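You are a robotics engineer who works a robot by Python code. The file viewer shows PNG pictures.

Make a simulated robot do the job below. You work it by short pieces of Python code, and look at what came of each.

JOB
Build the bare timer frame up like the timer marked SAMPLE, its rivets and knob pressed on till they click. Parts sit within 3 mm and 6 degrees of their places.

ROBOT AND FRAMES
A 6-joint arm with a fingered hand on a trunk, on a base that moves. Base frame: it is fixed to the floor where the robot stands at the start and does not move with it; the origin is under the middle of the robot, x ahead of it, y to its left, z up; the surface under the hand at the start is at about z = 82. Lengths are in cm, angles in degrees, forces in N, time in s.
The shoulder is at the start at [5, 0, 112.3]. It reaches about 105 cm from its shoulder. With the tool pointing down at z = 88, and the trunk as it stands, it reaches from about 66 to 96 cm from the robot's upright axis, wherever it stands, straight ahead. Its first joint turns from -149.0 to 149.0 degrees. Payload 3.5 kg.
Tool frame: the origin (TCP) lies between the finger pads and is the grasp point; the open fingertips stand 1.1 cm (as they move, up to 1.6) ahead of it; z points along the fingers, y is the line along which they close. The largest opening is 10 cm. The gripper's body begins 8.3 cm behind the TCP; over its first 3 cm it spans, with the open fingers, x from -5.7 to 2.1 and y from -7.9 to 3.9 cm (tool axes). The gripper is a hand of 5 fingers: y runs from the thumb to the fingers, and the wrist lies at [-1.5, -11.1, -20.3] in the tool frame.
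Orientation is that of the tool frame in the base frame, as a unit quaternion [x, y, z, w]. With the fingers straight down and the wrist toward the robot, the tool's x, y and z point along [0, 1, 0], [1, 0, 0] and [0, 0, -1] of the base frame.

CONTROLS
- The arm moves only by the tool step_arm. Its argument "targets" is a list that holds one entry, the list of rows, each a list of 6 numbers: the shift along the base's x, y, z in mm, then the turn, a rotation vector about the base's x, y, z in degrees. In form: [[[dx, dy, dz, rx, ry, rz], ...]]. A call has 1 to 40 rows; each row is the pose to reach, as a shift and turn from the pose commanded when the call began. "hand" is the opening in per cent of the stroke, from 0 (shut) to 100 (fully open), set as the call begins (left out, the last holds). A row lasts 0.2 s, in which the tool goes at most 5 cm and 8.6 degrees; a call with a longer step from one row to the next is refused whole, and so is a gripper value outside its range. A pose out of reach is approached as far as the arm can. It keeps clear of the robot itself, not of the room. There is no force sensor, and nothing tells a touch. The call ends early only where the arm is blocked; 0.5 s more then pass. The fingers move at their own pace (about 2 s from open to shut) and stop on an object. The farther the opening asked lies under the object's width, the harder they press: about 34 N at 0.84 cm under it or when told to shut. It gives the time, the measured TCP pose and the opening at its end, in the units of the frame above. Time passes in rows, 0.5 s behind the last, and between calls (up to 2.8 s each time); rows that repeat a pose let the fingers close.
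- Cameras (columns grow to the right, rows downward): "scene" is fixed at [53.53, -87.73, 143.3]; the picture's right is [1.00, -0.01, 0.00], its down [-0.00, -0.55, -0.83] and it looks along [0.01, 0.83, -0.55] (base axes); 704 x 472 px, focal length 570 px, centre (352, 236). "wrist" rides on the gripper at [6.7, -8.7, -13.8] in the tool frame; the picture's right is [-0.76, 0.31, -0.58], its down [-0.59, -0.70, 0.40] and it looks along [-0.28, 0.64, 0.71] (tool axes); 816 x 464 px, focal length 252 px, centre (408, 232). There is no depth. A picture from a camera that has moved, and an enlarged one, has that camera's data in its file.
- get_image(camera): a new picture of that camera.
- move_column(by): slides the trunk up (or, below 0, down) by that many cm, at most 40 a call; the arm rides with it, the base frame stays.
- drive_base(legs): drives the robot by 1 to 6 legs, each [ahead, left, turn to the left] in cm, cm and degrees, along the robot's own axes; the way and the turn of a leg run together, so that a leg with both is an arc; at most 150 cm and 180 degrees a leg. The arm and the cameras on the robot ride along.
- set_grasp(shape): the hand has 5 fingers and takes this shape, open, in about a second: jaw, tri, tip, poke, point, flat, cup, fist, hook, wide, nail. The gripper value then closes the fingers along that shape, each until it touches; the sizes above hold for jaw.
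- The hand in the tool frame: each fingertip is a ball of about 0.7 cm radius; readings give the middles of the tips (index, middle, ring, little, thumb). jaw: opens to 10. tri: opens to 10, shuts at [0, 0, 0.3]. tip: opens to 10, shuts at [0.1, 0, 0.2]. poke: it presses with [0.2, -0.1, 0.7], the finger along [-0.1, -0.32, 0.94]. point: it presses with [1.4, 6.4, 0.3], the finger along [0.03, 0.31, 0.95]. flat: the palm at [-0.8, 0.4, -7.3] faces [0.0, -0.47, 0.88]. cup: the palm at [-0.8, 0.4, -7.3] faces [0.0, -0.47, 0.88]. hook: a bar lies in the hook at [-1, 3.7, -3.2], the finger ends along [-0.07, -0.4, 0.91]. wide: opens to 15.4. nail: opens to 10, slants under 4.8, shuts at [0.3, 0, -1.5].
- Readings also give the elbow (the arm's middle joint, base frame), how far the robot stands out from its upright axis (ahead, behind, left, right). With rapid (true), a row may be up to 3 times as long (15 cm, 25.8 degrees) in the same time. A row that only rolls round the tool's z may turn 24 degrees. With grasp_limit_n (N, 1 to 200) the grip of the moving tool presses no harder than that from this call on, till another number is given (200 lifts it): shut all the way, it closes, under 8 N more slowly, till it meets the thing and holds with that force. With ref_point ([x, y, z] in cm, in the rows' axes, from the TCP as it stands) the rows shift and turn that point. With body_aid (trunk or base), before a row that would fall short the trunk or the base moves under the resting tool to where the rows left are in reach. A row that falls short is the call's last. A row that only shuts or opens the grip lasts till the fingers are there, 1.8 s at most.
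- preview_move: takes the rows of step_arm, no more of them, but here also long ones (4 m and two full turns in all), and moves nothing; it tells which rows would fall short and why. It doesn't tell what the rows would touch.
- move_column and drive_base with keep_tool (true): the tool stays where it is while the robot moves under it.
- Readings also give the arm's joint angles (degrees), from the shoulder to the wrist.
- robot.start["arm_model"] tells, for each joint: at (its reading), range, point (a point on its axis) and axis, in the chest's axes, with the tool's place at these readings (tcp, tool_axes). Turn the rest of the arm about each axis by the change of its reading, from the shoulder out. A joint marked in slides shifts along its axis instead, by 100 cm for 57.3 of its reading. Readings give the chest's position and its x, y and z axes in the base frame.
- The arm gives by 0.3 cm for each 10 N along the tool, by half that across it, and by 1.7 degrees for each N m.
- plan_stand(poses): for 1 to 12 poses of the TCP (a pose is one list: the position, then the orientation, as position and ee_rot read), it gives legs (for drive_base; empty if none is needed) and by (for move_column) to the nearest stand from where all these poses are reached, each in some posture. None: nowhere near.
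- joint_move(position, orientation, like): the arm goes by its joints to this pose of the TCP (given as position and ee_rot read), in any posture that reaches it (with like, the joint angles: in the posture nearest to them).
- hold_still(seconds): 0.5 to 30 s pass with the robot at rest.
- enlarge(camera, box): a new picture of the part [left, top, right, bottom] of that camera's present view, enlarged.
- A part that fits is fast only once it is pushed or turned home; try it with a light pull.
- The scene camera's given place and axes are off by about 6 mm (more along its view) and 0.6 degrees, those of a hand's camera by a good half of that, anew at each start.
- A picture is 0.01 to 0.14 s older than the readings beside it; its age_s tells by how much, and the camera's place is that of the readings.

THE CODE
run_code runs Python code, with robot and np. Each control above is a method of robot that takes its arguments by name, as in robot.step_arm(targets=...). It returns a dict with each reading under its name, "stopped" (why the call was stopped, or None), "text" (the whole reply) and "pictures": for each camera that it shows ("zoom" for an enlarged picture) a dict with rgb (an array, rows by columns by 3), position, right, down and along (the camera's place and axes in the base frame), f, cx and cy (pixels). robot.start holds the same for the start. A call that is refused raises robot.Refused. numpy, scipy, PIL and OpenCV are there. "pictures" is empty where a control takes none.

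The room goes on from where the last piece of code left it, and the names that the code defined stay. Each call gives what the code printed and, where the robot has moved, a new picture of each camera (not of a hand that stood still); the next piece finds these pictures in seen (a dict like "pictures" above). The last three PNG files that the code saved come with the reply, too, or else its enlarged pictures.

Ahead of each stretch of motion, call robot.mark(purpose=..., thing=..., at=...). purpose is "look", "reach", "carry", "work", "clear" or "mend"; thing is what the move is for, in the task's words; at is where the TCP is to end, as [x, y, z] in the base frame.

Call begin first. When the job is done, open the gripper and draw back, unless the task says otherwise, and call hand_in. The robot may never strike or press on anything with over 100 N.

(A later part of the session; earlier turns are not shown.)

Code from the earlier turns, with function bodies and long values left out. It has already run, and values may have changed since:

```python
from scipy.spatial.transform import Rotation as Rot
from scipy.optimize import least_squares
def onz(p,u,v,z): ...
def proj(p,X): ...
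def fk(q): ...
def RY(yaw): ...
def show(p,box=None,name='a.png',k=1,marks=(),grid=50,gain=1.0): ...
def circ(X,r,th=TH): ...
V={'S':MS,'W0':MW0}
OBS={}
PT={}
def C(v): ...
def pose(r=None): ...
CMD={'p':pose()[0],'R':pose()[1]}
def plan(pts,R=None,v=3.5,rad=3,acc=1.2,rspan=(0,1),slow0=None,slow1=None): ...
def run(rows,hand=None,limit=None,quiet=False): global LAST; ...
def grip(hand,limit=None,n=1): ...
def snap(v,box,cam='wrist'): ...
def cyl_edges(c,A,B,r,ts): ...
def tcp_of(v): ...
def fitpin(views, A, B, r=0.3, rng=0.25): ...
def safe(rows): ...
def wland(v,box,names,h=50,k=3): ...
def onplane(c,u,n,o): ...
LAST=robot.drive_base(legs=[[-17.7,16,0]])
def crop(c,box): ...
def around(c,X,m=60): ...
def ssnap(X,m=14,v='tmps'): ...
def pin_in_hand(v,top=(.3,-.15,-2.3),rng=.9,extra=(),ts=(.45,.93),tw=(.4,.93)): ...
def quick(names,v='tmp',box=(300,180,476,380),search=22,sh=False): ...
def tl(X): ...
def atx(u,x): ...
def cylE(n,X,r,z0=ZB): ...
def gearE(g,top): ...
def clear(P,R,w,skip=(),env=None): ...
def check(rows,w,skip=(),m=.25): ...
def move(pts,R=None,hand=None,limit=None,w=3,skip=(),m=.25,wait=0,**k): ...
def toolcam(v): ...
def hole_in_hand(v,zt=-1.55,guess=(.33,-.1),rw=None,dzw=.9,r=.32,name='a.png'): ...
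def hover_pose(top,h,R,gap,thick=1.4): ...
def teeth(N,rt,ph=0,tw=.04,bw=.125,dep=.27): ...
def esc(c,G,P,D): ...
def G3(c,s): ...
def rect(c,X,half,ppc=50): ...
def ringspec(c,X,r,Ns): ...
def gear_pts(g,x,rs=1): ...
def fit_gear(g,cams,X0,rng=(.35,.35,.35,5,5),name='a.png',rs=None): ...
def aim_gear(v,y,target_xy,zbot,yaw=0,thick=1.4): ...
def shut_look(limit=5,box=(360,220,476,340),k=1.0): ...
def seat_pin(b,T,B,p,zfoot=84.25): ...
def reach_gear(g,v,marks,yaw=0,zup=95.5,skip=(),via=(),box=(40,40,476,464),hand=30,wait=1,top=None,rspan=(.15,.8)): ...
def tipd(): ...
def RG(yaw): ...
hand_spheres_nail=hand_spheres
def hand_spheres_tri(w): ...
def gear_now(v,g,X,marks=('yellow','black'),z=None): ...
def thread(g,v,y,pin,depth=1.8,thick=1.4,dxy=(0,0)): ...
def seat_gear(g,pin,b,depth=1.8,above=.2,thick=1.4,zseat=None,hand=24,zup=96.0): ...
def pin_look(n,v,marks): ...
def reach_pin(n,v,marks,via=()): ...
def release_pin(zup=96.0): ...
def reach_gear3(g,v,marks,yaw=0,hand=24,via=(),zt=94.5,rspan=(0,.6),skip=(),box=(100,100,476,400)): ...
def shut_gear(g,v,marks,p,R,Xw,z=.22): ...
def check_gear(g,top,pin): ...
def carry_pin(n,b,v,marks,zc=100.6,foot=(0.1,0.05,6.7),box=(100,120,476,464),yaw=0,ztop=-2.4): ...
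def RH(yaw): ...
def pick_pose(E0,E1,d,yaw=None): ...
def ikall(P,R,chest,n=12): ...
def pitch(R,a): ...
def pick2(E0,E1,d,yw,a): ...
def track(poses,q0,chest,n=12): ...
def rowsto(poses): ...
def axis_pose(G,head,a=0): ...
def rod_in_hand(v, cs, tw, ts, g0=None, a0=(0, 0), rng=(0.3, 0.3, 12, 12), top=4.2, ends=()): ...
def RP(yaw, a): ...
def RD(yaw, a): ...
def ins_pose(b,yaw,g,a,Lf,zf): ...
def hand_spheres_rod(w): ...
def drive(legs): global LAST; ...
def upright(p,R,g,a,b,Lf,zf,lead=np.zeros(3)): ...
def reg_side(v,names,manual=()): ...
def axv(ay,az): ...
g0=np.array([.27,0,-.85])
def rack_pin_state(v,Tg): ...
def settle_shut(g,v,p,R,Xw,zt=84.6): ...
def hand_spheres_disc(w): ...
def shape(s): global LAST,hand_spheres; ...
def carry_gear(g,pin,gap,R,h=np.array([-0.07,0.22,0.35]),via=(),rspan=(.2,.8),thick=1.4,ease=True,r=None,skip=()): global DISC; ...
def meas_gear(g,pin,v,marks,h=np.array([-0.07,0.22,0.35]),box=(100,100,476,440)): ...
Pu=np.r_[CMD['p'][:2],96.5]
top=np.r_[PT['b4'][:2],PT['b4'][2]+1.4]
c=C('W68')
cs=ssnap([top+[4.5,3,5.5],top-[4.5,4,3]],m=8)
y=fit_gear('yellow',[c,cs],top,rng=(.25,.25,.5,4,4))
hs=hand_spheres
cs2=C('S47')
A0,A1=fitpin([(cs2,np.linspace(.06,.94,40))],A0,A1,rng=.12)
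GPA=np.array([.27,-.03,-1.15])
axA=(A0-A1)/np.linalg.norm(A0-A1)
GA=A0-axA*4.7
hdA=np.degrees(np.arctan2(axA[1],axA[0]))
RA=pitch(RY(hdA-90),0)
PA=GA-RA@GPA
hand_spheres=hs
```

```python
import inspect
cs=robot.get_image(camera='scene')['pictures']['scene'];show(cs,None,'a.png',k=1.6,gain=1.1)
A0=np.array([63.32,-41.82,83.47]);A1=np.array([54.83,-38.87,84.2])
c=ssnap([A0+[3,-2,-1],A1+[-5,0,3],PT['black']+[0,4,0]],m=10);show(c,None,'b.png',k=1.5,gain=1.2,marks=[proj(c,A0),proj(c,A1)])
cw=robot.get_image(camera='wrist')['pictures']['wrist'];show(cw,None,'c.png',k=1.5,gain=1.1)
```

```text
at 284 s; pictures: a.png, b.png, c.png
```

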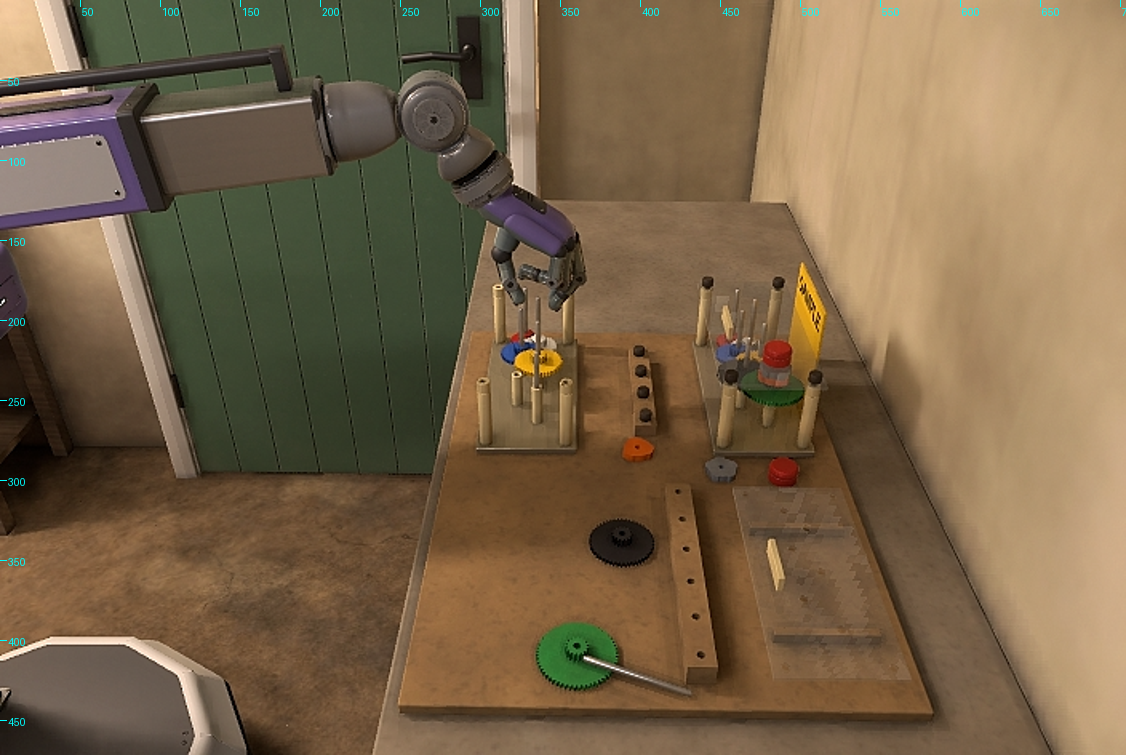

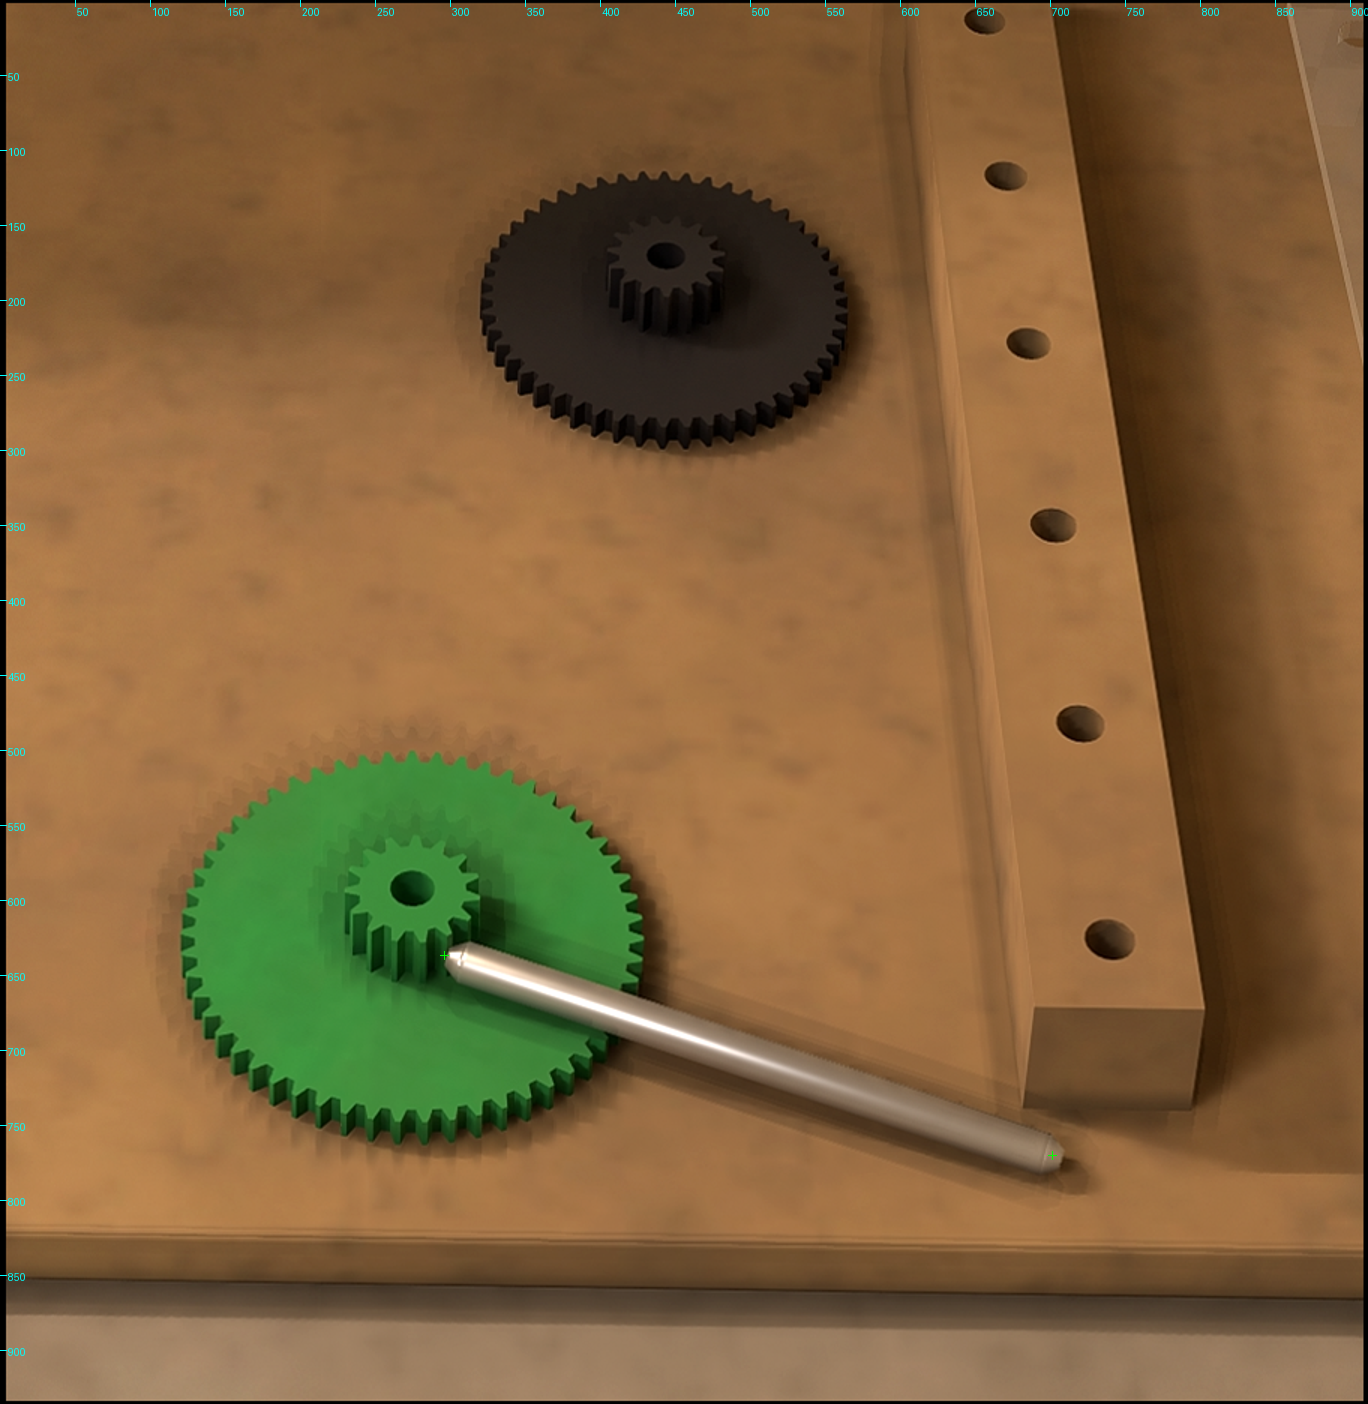

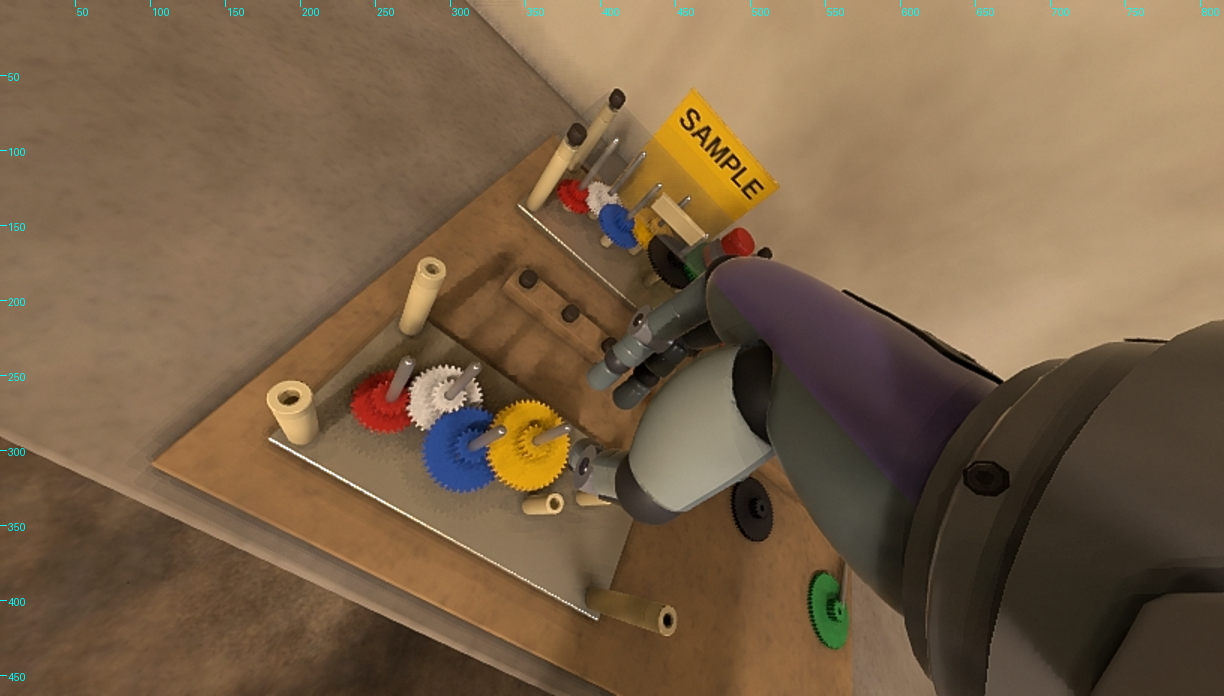

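```python
CMD['p'],CMD['R']=tcp_of('W68');print(CMD)
def rowto(P,R): return np.r_[(np.array(P)-CMD['p'])*10,np.degrees(Rot.from_matrix(R@CMD['R'].T).as_rotvec())]
print(robot.preview_move(targets=[[rowto(PA+[0,0,12],RA).tolist(),rowto(PA,RA).tolist()]])['text'])
g=np.array([.27,.03,-.85]);a=axv(0,20)
Pi,Ri=ins_pose('b5',84,g,a,4.7,.6);print(Pi,Ri)
for bx in(-24.9,-22,-20,-18.5):
    ch=np.array([bx+.25,-9.9,112.3])
    print(bx,'pick',ikall(PA,RA,ch),'ins',ikall(Pi,Ri,ch))
q=lambda R:Rot.from_matrix(R).as_quat().tolist()
print(robot.plan_stand(poses=[PA.tolist()+q(RA),Pi.tolist()+q(Ri),(Pi-[0,0,2.6]).tolist()+q(Ri)])['text'])
print(robot.start['arm_model'])
```

```text
{'p': array([50.662,  0.616, 96.455]), 'R': array([[-0.004,  0.998, -0.068],
       [ 1.   ,  0.004,  0.001],
       [ 0.001, -0.068, -0.998]])}
would fall short: row 1, 2 (row 1: joint 3 at its end (1 is at the shoulder); short by 1.1 cm and 3.0 degrees; no clear posture reaches the last pose from here; it does with the base 10.0 cm ahead and 0.0 to the left; it does with the tool turned by [13.0, -27.0, 0.0] degrees about the base axes; with body_aid the robot looks for a place from which the rows are in reach)
fingertips at the last pose, as now bent (base frame): [[58.9, -42.3, 82.2], [57.3, -41.8, 82.1], [56.9, -37.9, 86.5], [56.1, -37.6, 87.4], [59.3, -38.3, 82.3]]
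[49.241 -2.585 93.237] [[-0.34   0.105  0.935]
 [ 0.036  0.995 -0.098]
 [-0.94   0.    -0.342]]
-24.9 pick [[14.0, 84.0, 20.0, 143.0, 88.0, -82.0], [14.0, 84.0, 20.0, -37.0, -88.0, 98.0]] ins [[2.0, 78.0, 1.0, -100.0, 34.0, 14.0], [2.0, 78.0, 1.0, 80.0, -34.0, -166.0]]
-22 pick [[14.0, 83.0, 19.0, 143.0, 88.0, -82.0], [14.0, 83.0, 19.0, -37.0, -88.0, 98.0]] ins [[2.0, 77.0, -0.0, -99.0, 34.0, 12.0], [2.0, 77.0, -0.0, 81.0, -34.0, -168.0]]
-20 pick [[14.0, 83.0, 18.0, 143.0, 87.0, -82.0], [14.0, 83.0, 18.0, -37.0, -87.0, 98.0]] ins [[2.0, 76.0, -1.0, -98.0, 34.0, 11.0], [2.0, 76.0, -1.0, 82.0, -34.0, -169.0]]
-18.5 pick [[15.0, 83.0, 17.0, 143.0, 87.0, -82.0], [15.0, 83.0, 17.0, -37.0, -87.0, 98.0]] ins [[3.0, 76.0, -2.0, -98.0, 34.0, 11.0], [2.0, 76.0, -2.0, 82.0, -34.0, -169.0]]
legs: [[22.5, -45.0, 0.0]]
by: 0.0
{'at': [63.96, 114.04, 0.0, 7.22, 32.86, -94.82, -55.43], 'range': [[-147.0, 147.0], [38.0, 138.0], [0.0, 0.0], [0.0, 19.0], [-164.0, 164.0], [-115.0, 115.0], [-172.0, 172.0]], 'point': [[5.0, 0.05, -12.97], [4.99, 0.06, 0.03], [19.43, -29.47, 14.71], [25.29, -41.45, 20.67], [25.29, -41.45, 20.67], [29.29, -49.66, 24.75], [33.21, -49.66, 19.55]], 'axis': [[0.0, -0.0005, -1.0], [-0.8985, -0.4391, 0.0002], [0.0, 0.0, 0.0], [0.401, -0.8203, 0.4078], [0.401, -0.8203, 0.4078], [-0.6576, -0.5677, -0.4952], [0.6018, -0.0005, -0.7986]], 'slides': [False, False, False, True, False, False, False], 'tcp': [40.42, -48.17, 4.45], 'tool_axes': [[0.0001, 1.0, -0.0006], [1.0, -0.0001, 0.0], [0.0, -0.0006, -1.0]]}
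at 284 s; pictures: scene, wrist
```

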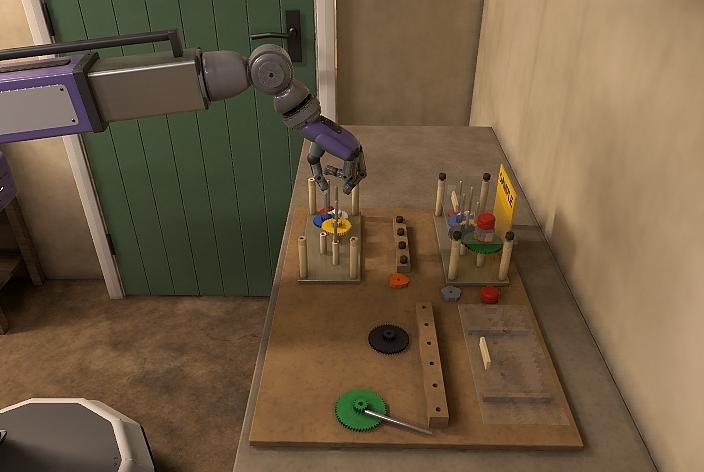

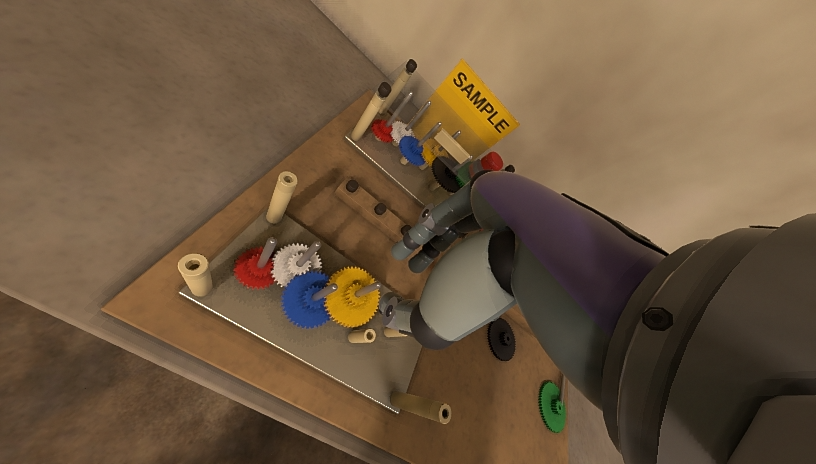

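```python
robot.mark(purpose='reach',thing='last pin',at=PA.round(2).tolist())
drive([[6.2,0,0]])
shape('nail')
Ph=PA+[0,0,2.2]
rows=plan([[58.0,-14,97.0],np.r_[PA[:2],93],Ph],RA,rad=[4,4],rspan=(0,.75),slow1=(2,1.0));check(rows,1.5,('board',),.4);safe(rows)
run(rows,hand=15,limit=5)
print(LAST['joint angles'],LAST['fingertips'])
```

```text
285.4 [-18.57, -10.03, -0.4] [57.1   0.65 96.16] None 3.984532594922521
286.3 [57.06, 0.65, 96.19] [[0.04, 5.48, -0.01], [-0.93, -0.99, -2.71], [-2.33, -1.66, -4.02], [-3.35, -1.62, -4.83], [-0.08, -5.73, 0.26]] None
clearance (2.38, 'greenw', 'thumb', [58.6, -40.2, 84.9])
t 292.4 rows 28 pos [ 58.62 -40.15  84.87] err [-0.01   0.072 -0.03 ] rot err [-0.15   0.49   0.278] w 1.55 tips [0.28, 1.54, -1.39] [-0.92, -1.22, -3.19] [0.29, -1.57, -1.49] stop None
[14.3, 84.7, 0.0, 16.6, -37.0, -88.7, 96.5] [[0.28, 1.54, -1.39], [-0.92, -1.22, -3.19], [-2.38, -1.53, -4.12], [-3.35, -1.62, -4.83], [0.29, -1.57, -1.49]]
at 292 s; pictures: scene, wrist
```

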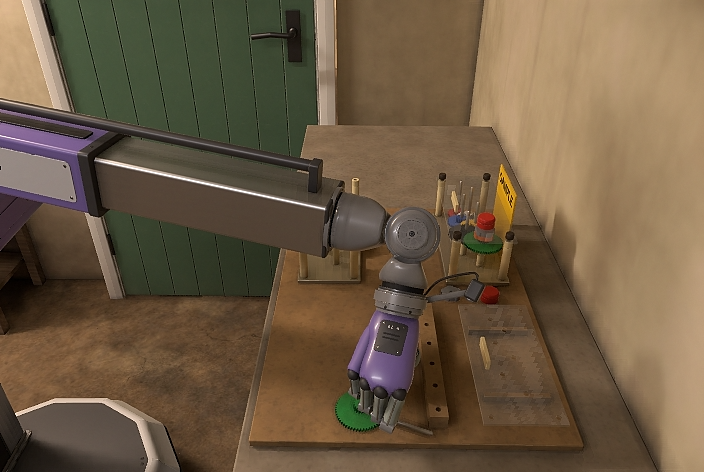

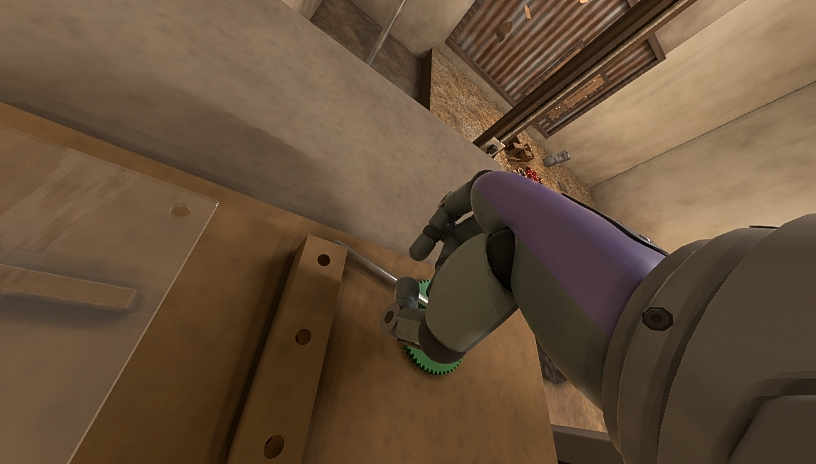

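```python
snap('W69',[250,200,500,460]);c=C('W69');p,R=pose()
T=p+np.array(LAST['fingertips'])@R.T
holes=[np.r_[PT[k][:2],85.5] for k in('r3','r4')]+[np.r_[PT['k5'][:2],85.5]]
show(c,None,'a.png',k=.9,gain=1.5,marks=list(cyl_edges(c,A0,A1,.3,np.linspace(.0,1,60)))+[proj(c,h) for h in holes]+[proj(c,T[0]),proj(c,T[4]),proj(c,circ(PT['green']-[0,0,.9],3.42))])
cs=ssnap([A0+[2,-2,-1],A1+[-4,0,5]],m=8,v='S69');show(cs,None,'b.png',k=2,gain=1.3,marks=[proj(cs,A0),proj(cs,A1),proj(cs,T[0]),proj(cs,T[4])])
print(R.T@(A0-p),R.T@(A1-p))
```

```text
[4.998 0.051 1.364] [-3.995  0.012  0.699]
at 292 s; pictures: a.png, b.png
```

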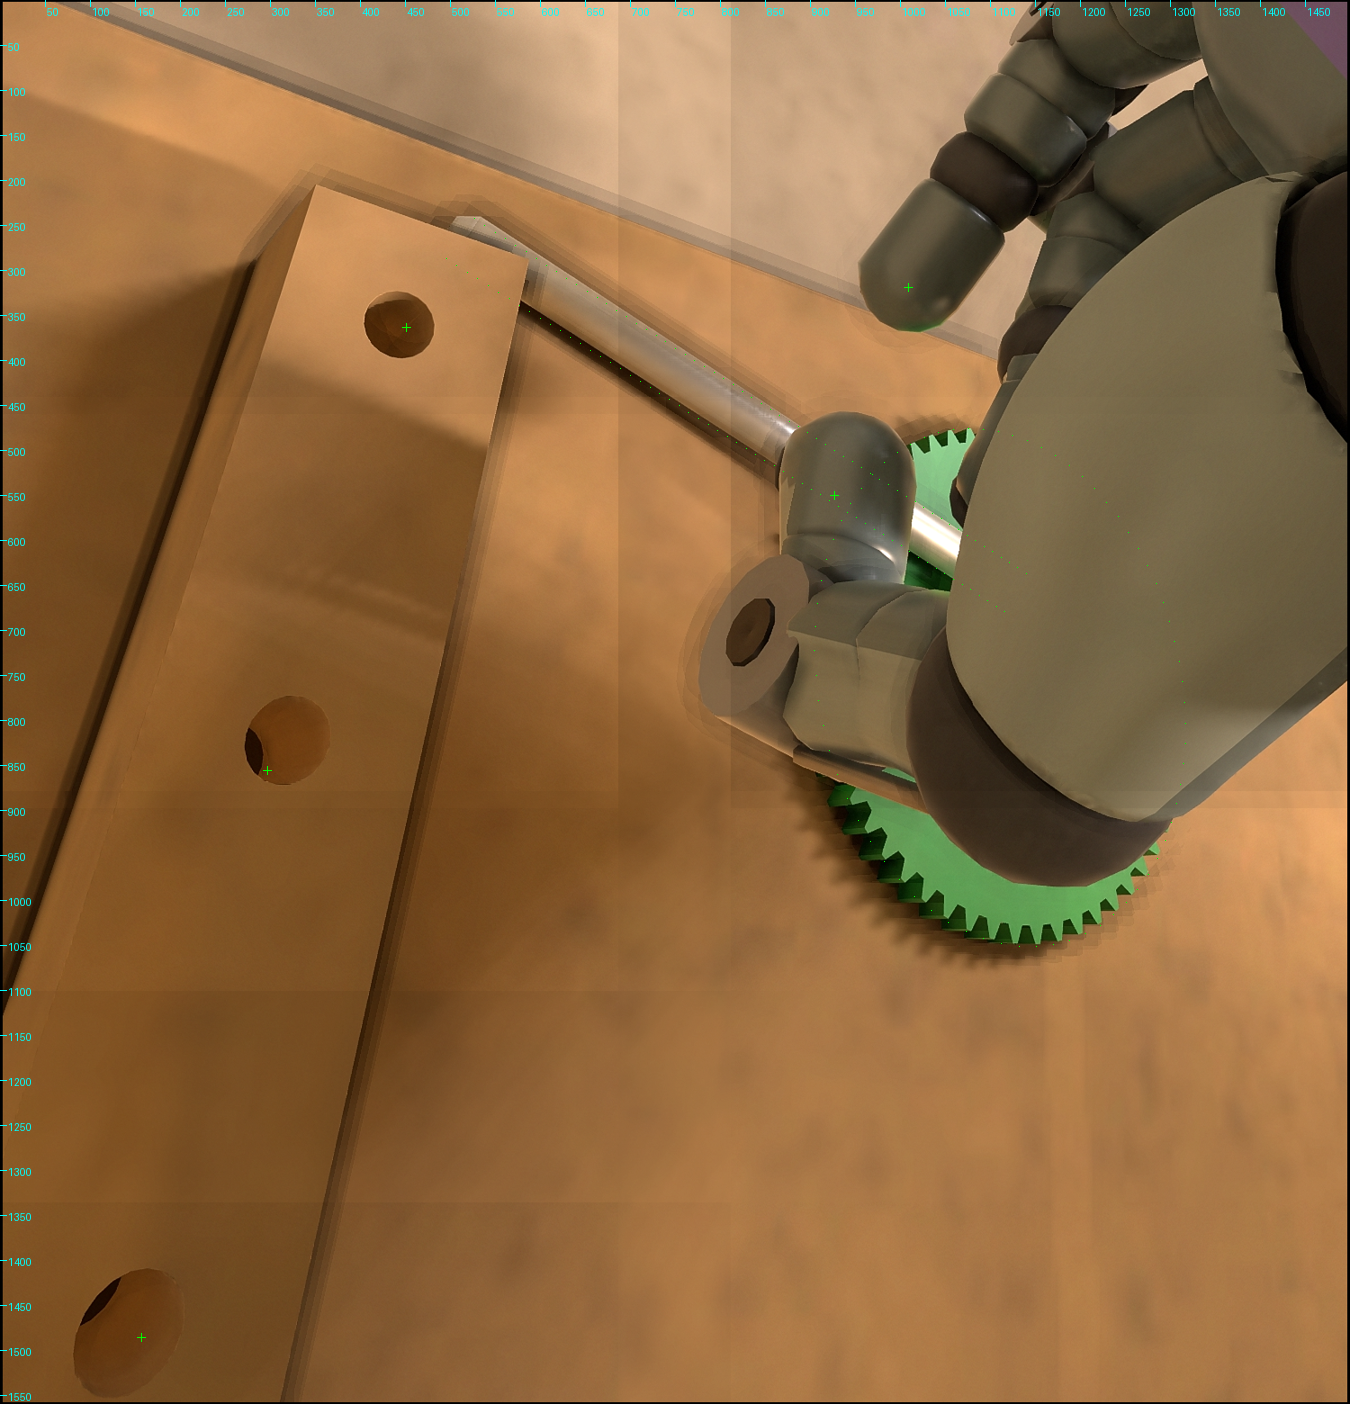

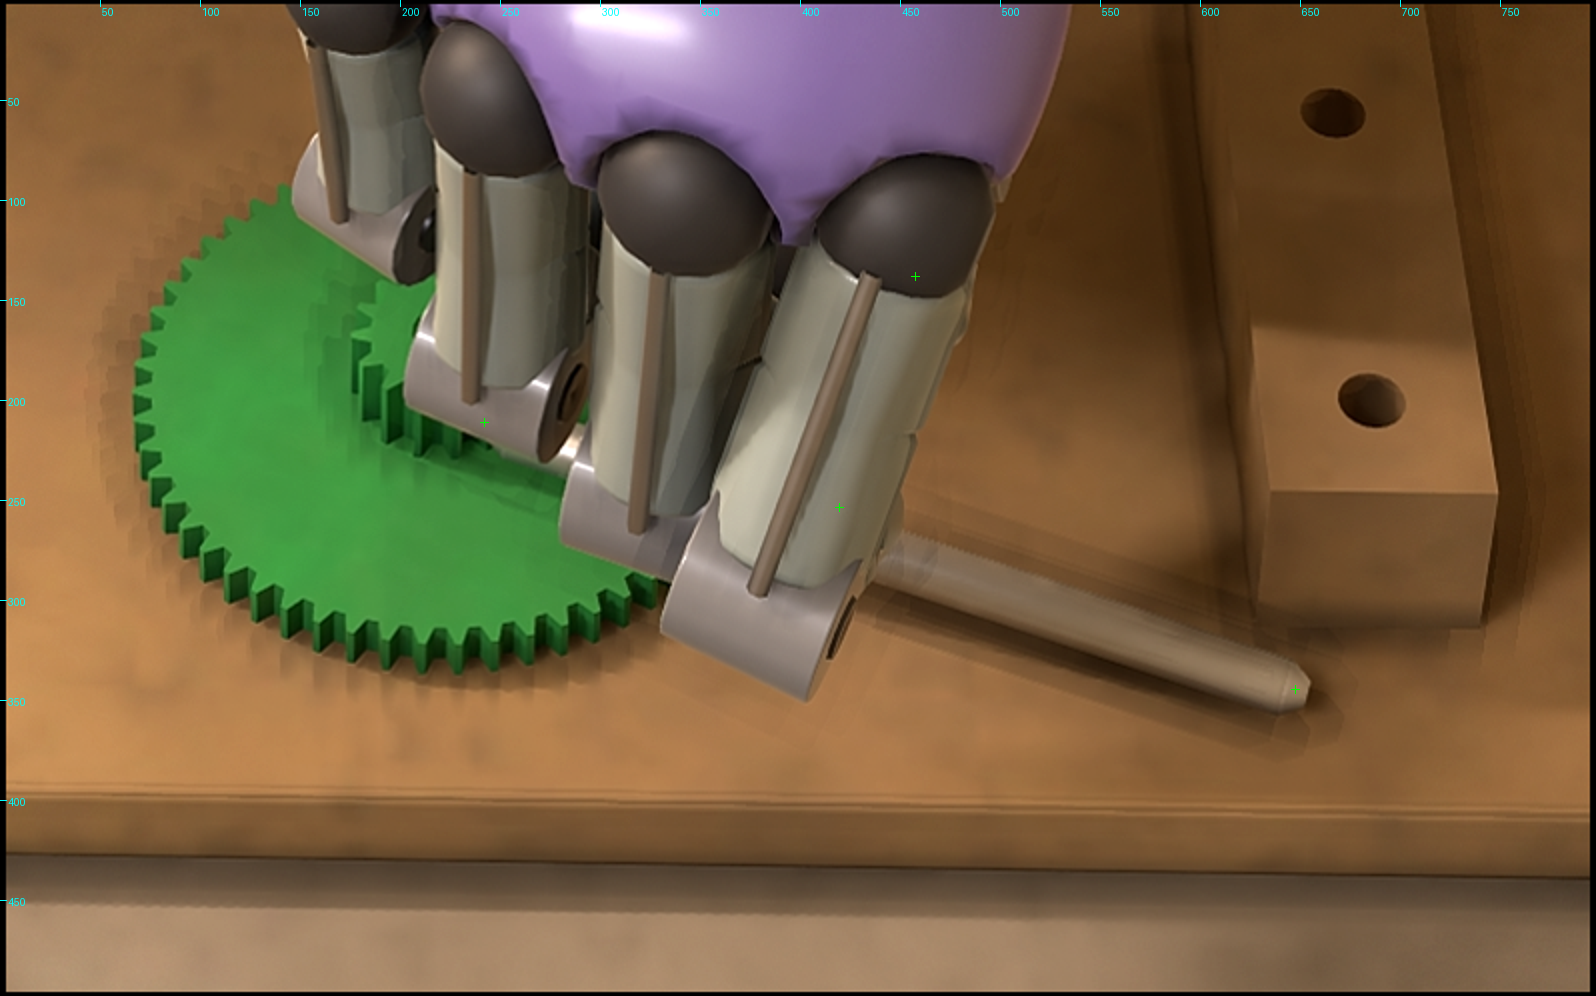

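```python
robot.mark(purpose='reach',thing='last pin',at=PA.round(2).tolist())
move([PA+[0,-.02,0]],RA,w=1.5,skip=('board',),v=.9,m=.1)
grip(0,5,1);print(tipd(),LAST['fingertips'])
snap('W70',[330,220,470,360]);c=C('W70');p,R=pose()
show(c,None,'a.png',k=1.3,gain=1.6,marks=list(cyl_edges(c,A0,A1,.3,np.linspace(.0,1,60))))
```

```text
clearance (0.92, 'greenw', 'thumb', [58.6, -40.2, 82.7])
t 293.5 rows 3 pos [ 58.58 -40.21  82.57] err [-0.05   0.032 -0.13 ] rot err [-0.15   0.49   0.278] w 1.55 tips [0.28, 1.54, -1.39] [-0.92, -1.22, -3.19] [0.29, -1.57, -1.49] stop None
t 295.1 rows 1 pos [ 58.55 -40.21  82.65] err [-0.08   0.032 -0.05 ] rot err [-0.056  0.358  0.278] w 0.01 tips [0.54, 0.5, -1.7] [-0.77, -1.61, -3.87] [0.28, -0.95, -1.6] stop None
1.4765161699080709 [[0.54, 0.5, -1.7], [-0.77, -1.61, -3.87], [-2.28, -1.79, -4.71], [-3.17, -1.85, -5.73], [0.28, -0.95, -1.6]]
at 295 s; pictures: scene, wrist, a.png
```

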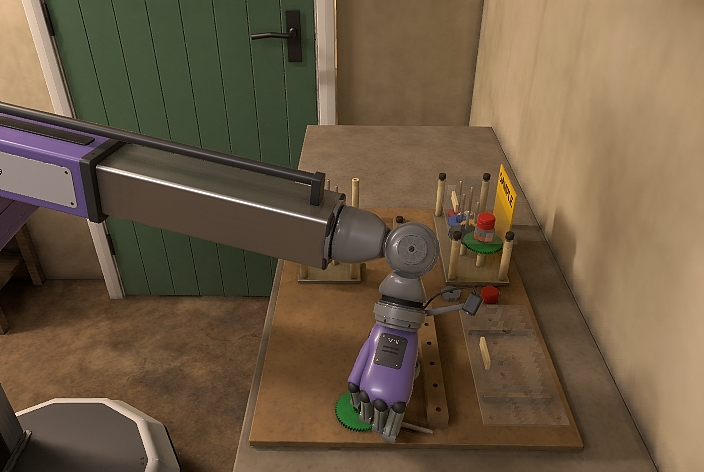

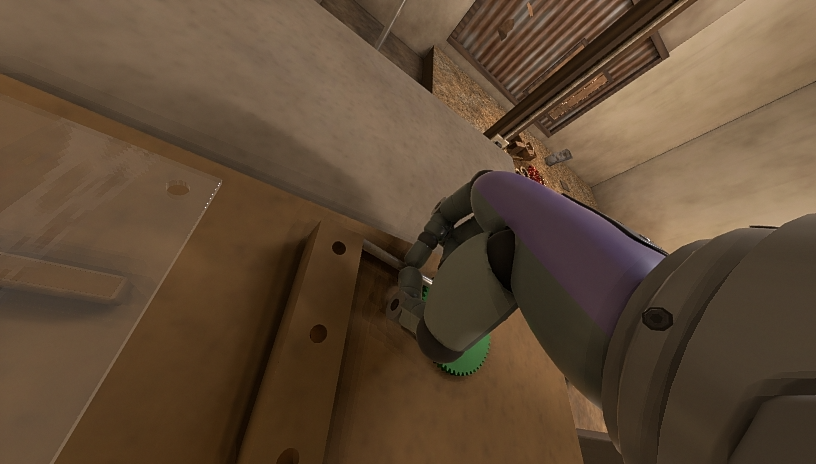

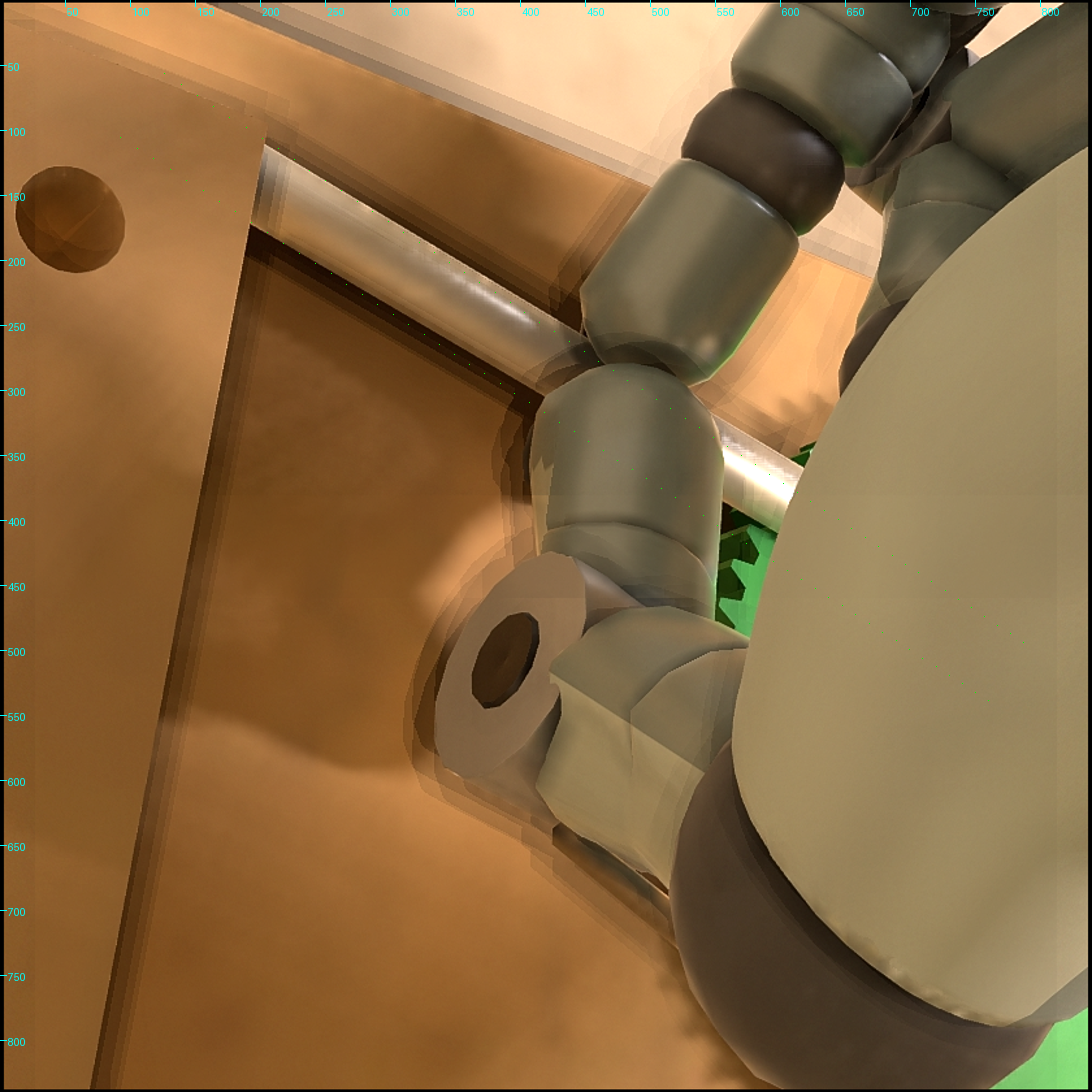

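```python
robot.mark(purpose='carry',thing='last pin',at=(CMD['p']+[0,0,3.2]).round(2).tolist())
rows=[[0,0,z,0,0,0] for z in(1,2.5,5,10,17,25,32)]
safe(rows);run(rows);print(tipd(),LAST['fingertips'])
snap('W71',[300,200,470,360]);c=C('W71');p,R=pose()
cs=ssnap([A0+[2,-2,-1],A1+[-4,0,6]],m=8,v='S71')
g,a,T_,B_=rod_in_hand('W71',cs,[(.02,.42)],[(.02,.33)],g0=np.array([.27,0,-.9]),a0=(0,12),rng=(.35,.35,10,14),top=4.7)
```

```text
t 296.9 rows 7 pos [ 58.65 -40.22  85.76] err [ 0.02   0.022 -0.14 ] rot err [-0.15   0.49   0.278] w 0.01 tips [0.54, 0.5, -1.7] [-0.78, -1.46, -4.66] [0.28, -0.95, -1.6] stop None
1.4765161699080709 [[0.54, 0.5, -1.7], [-0.78, -1.46, -4.66], [-2.29, -1.93, -5.31], [-3.24, -1.76, -6.03], [0.28, -0.95, -1.6]]
grip [ 0.27   0.002 -0.883] axis [0.986 0.029 0.165] [1.659 9.502] top [ 63.343 -41.997  86.005] foot [ 54.954 -38.839  87.573]
at 297 s; pictures: scene, wrist, a.png, b.png
```

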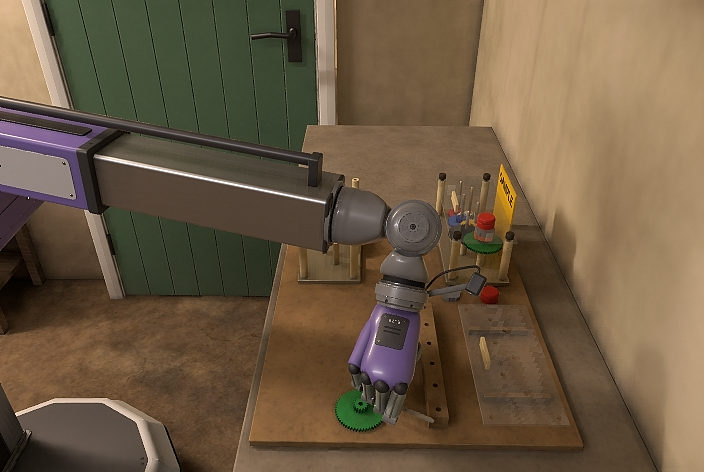

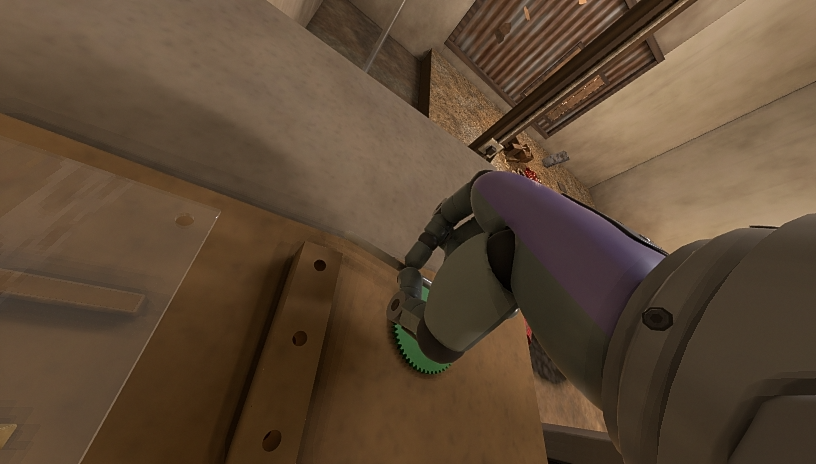

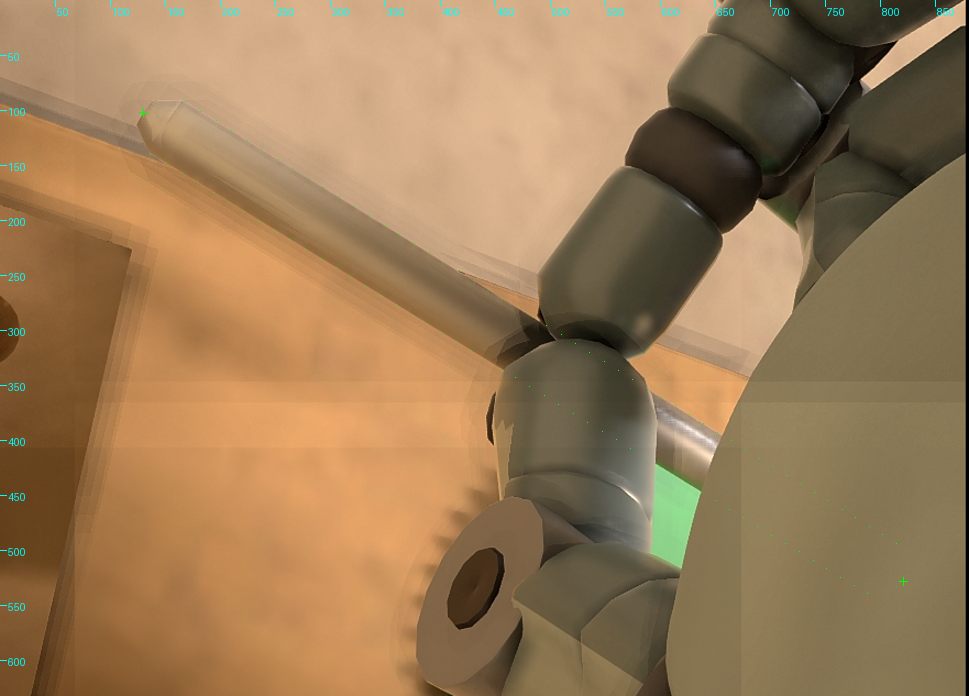

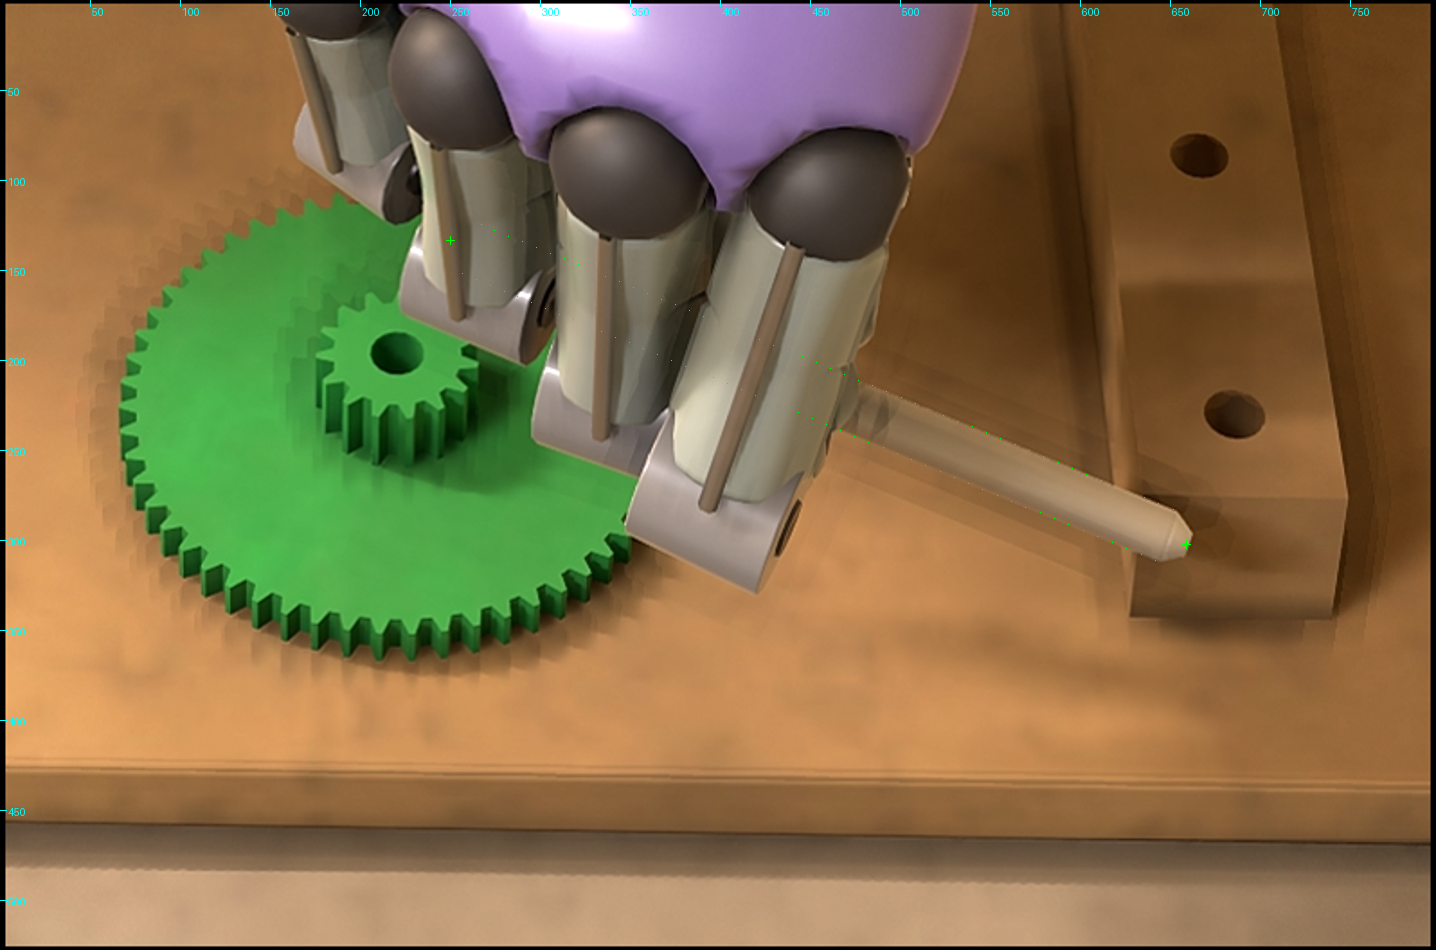

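```python
HELD=(np.array([.27,0.02,-.86]),axv(1,16),4.7)
g,a,_=HELD
Pi,Ri=ins_pose('b5',84,g,a,4.7,.6);print(Pi)
ch=np.array(LAST['chest position'])-[7.3,0,0];print(ch)
def jpath(qa,qb,ch,n=40):
    out=[]
    for t in np.linspace(0,1,n+1):
        x=np.array(qa)*(1-t)+np.array(qb)*t;T=fk([x[0],x[1],0,x[2],x[3],x[4],x[5]]);out.append((T[:3,3]+ch,T[:3,:3]))
    return out
def ik1(P,R,ch,q0):
    def f(x):
        T=fk([x[0],x[1],0,x[2],x[3],x[4],x[5]]);return np.r_[T[:3,3]+ch-P,20*Rot.from_matrix(T[:3,:3]@R.T).as_rotvec()]
    return least_squares(f,q0).x
for Ps in([51.3,-40.2,93],[51.3,-34,96],[51.3,-30,98]):
  for dz in(5,7):
    qa=ik1(np.array(Ps),RA,ch,[15,85,17,-37,-88,97]);qb=ik1(Pi+[0,0,dz],Ri,ch,[2,78,1,-100,34,14])
    pp=jpath(qa,qb,ch);cl=[clear(P,R,1.0) for P,R in pp];j=int(np.argmin([c[0] for c in cl]))
    print(Ps,dz,qa.round(0),qb.round(1),cl[j],j,'minz',min(P[2] for P,R in pp).round(1))
for P,R in pp[::4]: print(P.round(1),(P+R@(g+a*4.7)).round(1),clear(P,R,1.0))
```

```text
[49.253 -2.576 93.297]
[-25.52  -9.99 112.32]
[51.3, -40.2, 93] 5 [ 15.  91.  16. -37. -93.  93.] [   1.9   82.2    1.2 -102.2   33.6   14.9] (1.78, 'pin6', 'rod') 38 minz 93.0
[51.3, -40.2, 93] 7 [ 15.  91.  16. -37. -93.  93.] [   1.9   84.4    1.1 -105.5   34.2   18.9] (3.81, 'pin6', 'rod') 38 minz 93.0
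[51.3, -34, 96] 5 [ 10.  93.  16. -37. -98.  96.] [   1.9   82.2    1.2 -102.2   33.6   14.9] (2.02, 'pin6', 'rod') 38 minz 95.9
[51.3, -34, 96] 7 [ 10.  93.  16. -37. -98.  96.] [   1.9   84.4    1.1 -105.5   34.2   18.9] (3.99, 'pin6', 'rod') 39 minz 96.0
[51.3, -30, 98] 5 [   7.   95.   15.  -37. -101.   97.] [   1.9   82.2    1.2 -102.2   33.6   14.9] (2.18, 'pin6', 'rod') 38 minz 97.8
[51.3, -30, 98] 7 [   7.   95.   15.  -37. -101.   97.] [   1.9   84.4    1.1 -105.5   34.2   18.9] (4.07, 'pin6', 'rod') 39 minz 98.0
[ 51.3 -30.   98. ] [ 55.8 -31.7  97.6] (13.9, 'green', 'rod')
[ 53.3 -31.7  98.2] [ 58.1 -32.2  98.2] (13.51, 'rack2', 'rod')
[ 55.3 -32.5  99.3] [ 60.1 -31.7  99.3] (14.0, 'rack2', 'rod')
[ 57.2 -32.  100.8] [ 61.5 -30.  100.7] (15.05, 'rack2', 'rod')
[ 58.6 -30.3 102.5] [ 62.3 -27.3 101.8] (14.55, 'pNR', 'camera')
[ 59.5 -27.3 104. ] [ 62.3 -23.7 102.4] (12.15, 'pin6', 'camera')
[ 59.7 -23.2 105. ] [ 61.5 -19.5 102.5] (10.23, 'pNL', 'camera')
[ 58.9 -18.3 105.1] [ 59.7 -15.  101.7] (8.31, 'pNL', 'camera')
[ 56.9 -12.9 104.4] [ 56.9 -10.5 100.3] (7.91, 'pNL', 'camera')
[ 53.7  -7.6 102.7] [53.1 -6.2 98.2] (5.6, 'pin6', 'rod')
[ 49.3  -2.6 100.3] [48.4 -2.5 95.6] (4.34, 'pin4', 'rod')
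at 297 s; pictures: none, as the robot has not moved
```

```python
Phov=Pi+[0,0,6.5]
robot.mark(purpose='carry',thing='last pin into its boss',at=Pi.round(2).tolist())
move([[58.6,-40.0,90],[58.6,-36,95]],rad=[3],w=1,skip=('board',),m=.1,v=3)
drive([[-7.3,0,0]])
ch=np.array(LAST['chest position']);qb=ik1(Phov,Ri,ch,[2,84,1,-105,34,18]);print(qb,ch)
assert tipd()>1.25 and qb[2]>.2
LAST=robot.joint_move(position=Phov.tolist(),orientation=Rot.from_matrix(Ri).as_quat().tolist(),like=[qb[0],qb[1],0,qb[2],qb[3],qb[4],qb[5]])
CMD['p'],CMD['R']=Phov.copy(),Ri.copy()
print(LAST['text'],tipd())
```

```text
clearance (0.71, 'rack2', 'rod', [58.6, -40.2, 85.9])
t 298.6 rows 6 pos [ 58.51 -35.96  94.9 ] err [-0.09  0.04 -0.1 ] rot err [-0.15   0.49   0.278] w 0.01 tips [0.54, 0.5, -1.7] [-0.87, -1.53, -4.57] [0.28, -0.95, -1.6] stop None
299.9 [-25.83, -10.26, 0.0] [ 51.25 -35.92  94.86] None 1.4765161699080709
[   1.825   84.042    1.082 -104.983   34.042   18.194] [-25.49 -10.02 112.16]
Traceback (most recent call last):
  File "code185", line 7, in <module>
    LAST=robot.joint_move(position=Phov.tolist(),orientation=Rot.from_matrix(Ri).as_quat().tolist(),like=[qb[0],qb[1],0,qb[2],qb[3],qb[4],qb[5]])
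Refused: it found no way there; nothing moved
at 300 s; pictures: scene, wrist
```

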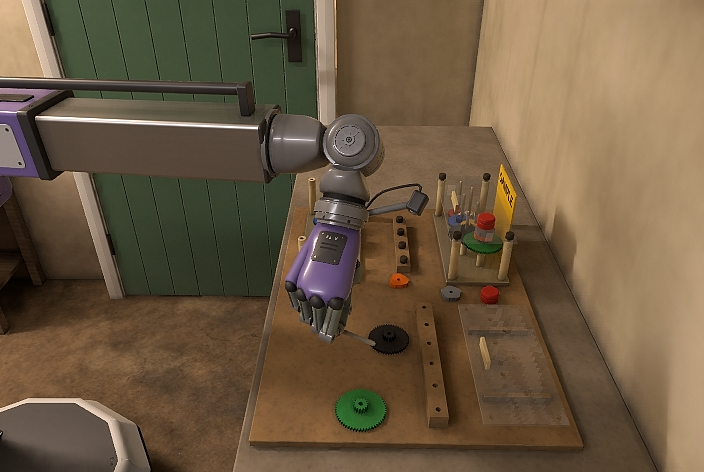

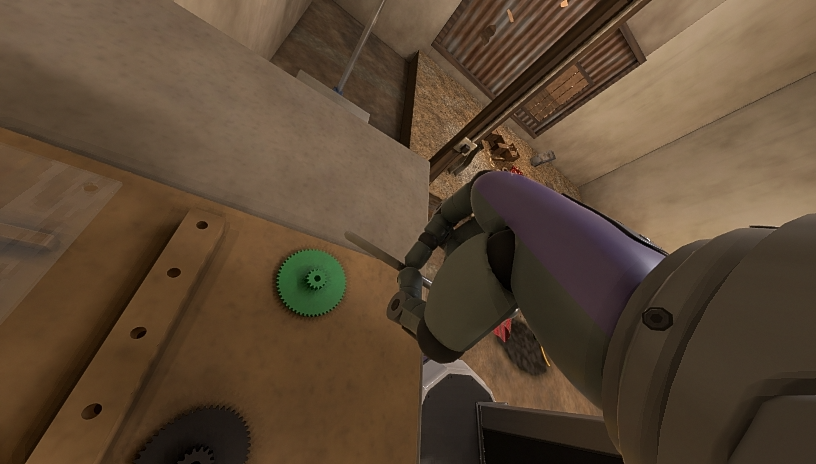

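```python
print(LAST['joint angles'])
def pv(poses):
    return robot.preview_move(targets=[[rowto(P,R).round(3).tolist() for P,R in poses]])['text'].split('\n')[0]
print('direct',pv([(Phov,Ri)]))
print('ins',pv([(Pi,Ri)]))
ja=LAST['joint angles'];qa=ik1(CMD['p'],CMD['R'],ch,[ja[0],ja[1],ja[3],ja[4],ja[5],ja[6]])
pp=jpath(qa,qb,ch,n=30)
print('jpath',pv(pp[1:]))
for k in(10,15,20,22,24,26,28): print(k,pv(pp[1:k+1])[:200])
```

```text
[11.2, 92.3, 0.0, 15.9, -37.0, -96.6, 94.4]
direct would fall short: row 1 (row 1: joint 6 at its end (1 is at the shoulder); short by 12.5 cm and 62.0 degrees; another posture of the arm reaches the last pose; with body_aid the robot looks for a place from which the rows are in reach)
ins would fall short: row 1 (row 1: joint 6 at its end (1 is at the shoulder); short by 11.3 cm and 57.0 degrees; another posture of the arm reaches the last pose; with body_aid the robot looks for a place from which the rows are in reach)
jpath would fall short: row 29, 30 (row 29: joint 5 at its end (1 is at the shoulder); short by 1.2 cm and 160.0 degrees; another posture of the arm reaches the last pose; with body_aid the robot looks for a place from which the rows are in reach)
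10 every row is in reach
15 every row is in reach
20 every row is in reach
22 every row is in reach
24 every row is in reach
26 every row is in reach
28 every row is in reach
at 300 s; pictures: scene, wrist
```

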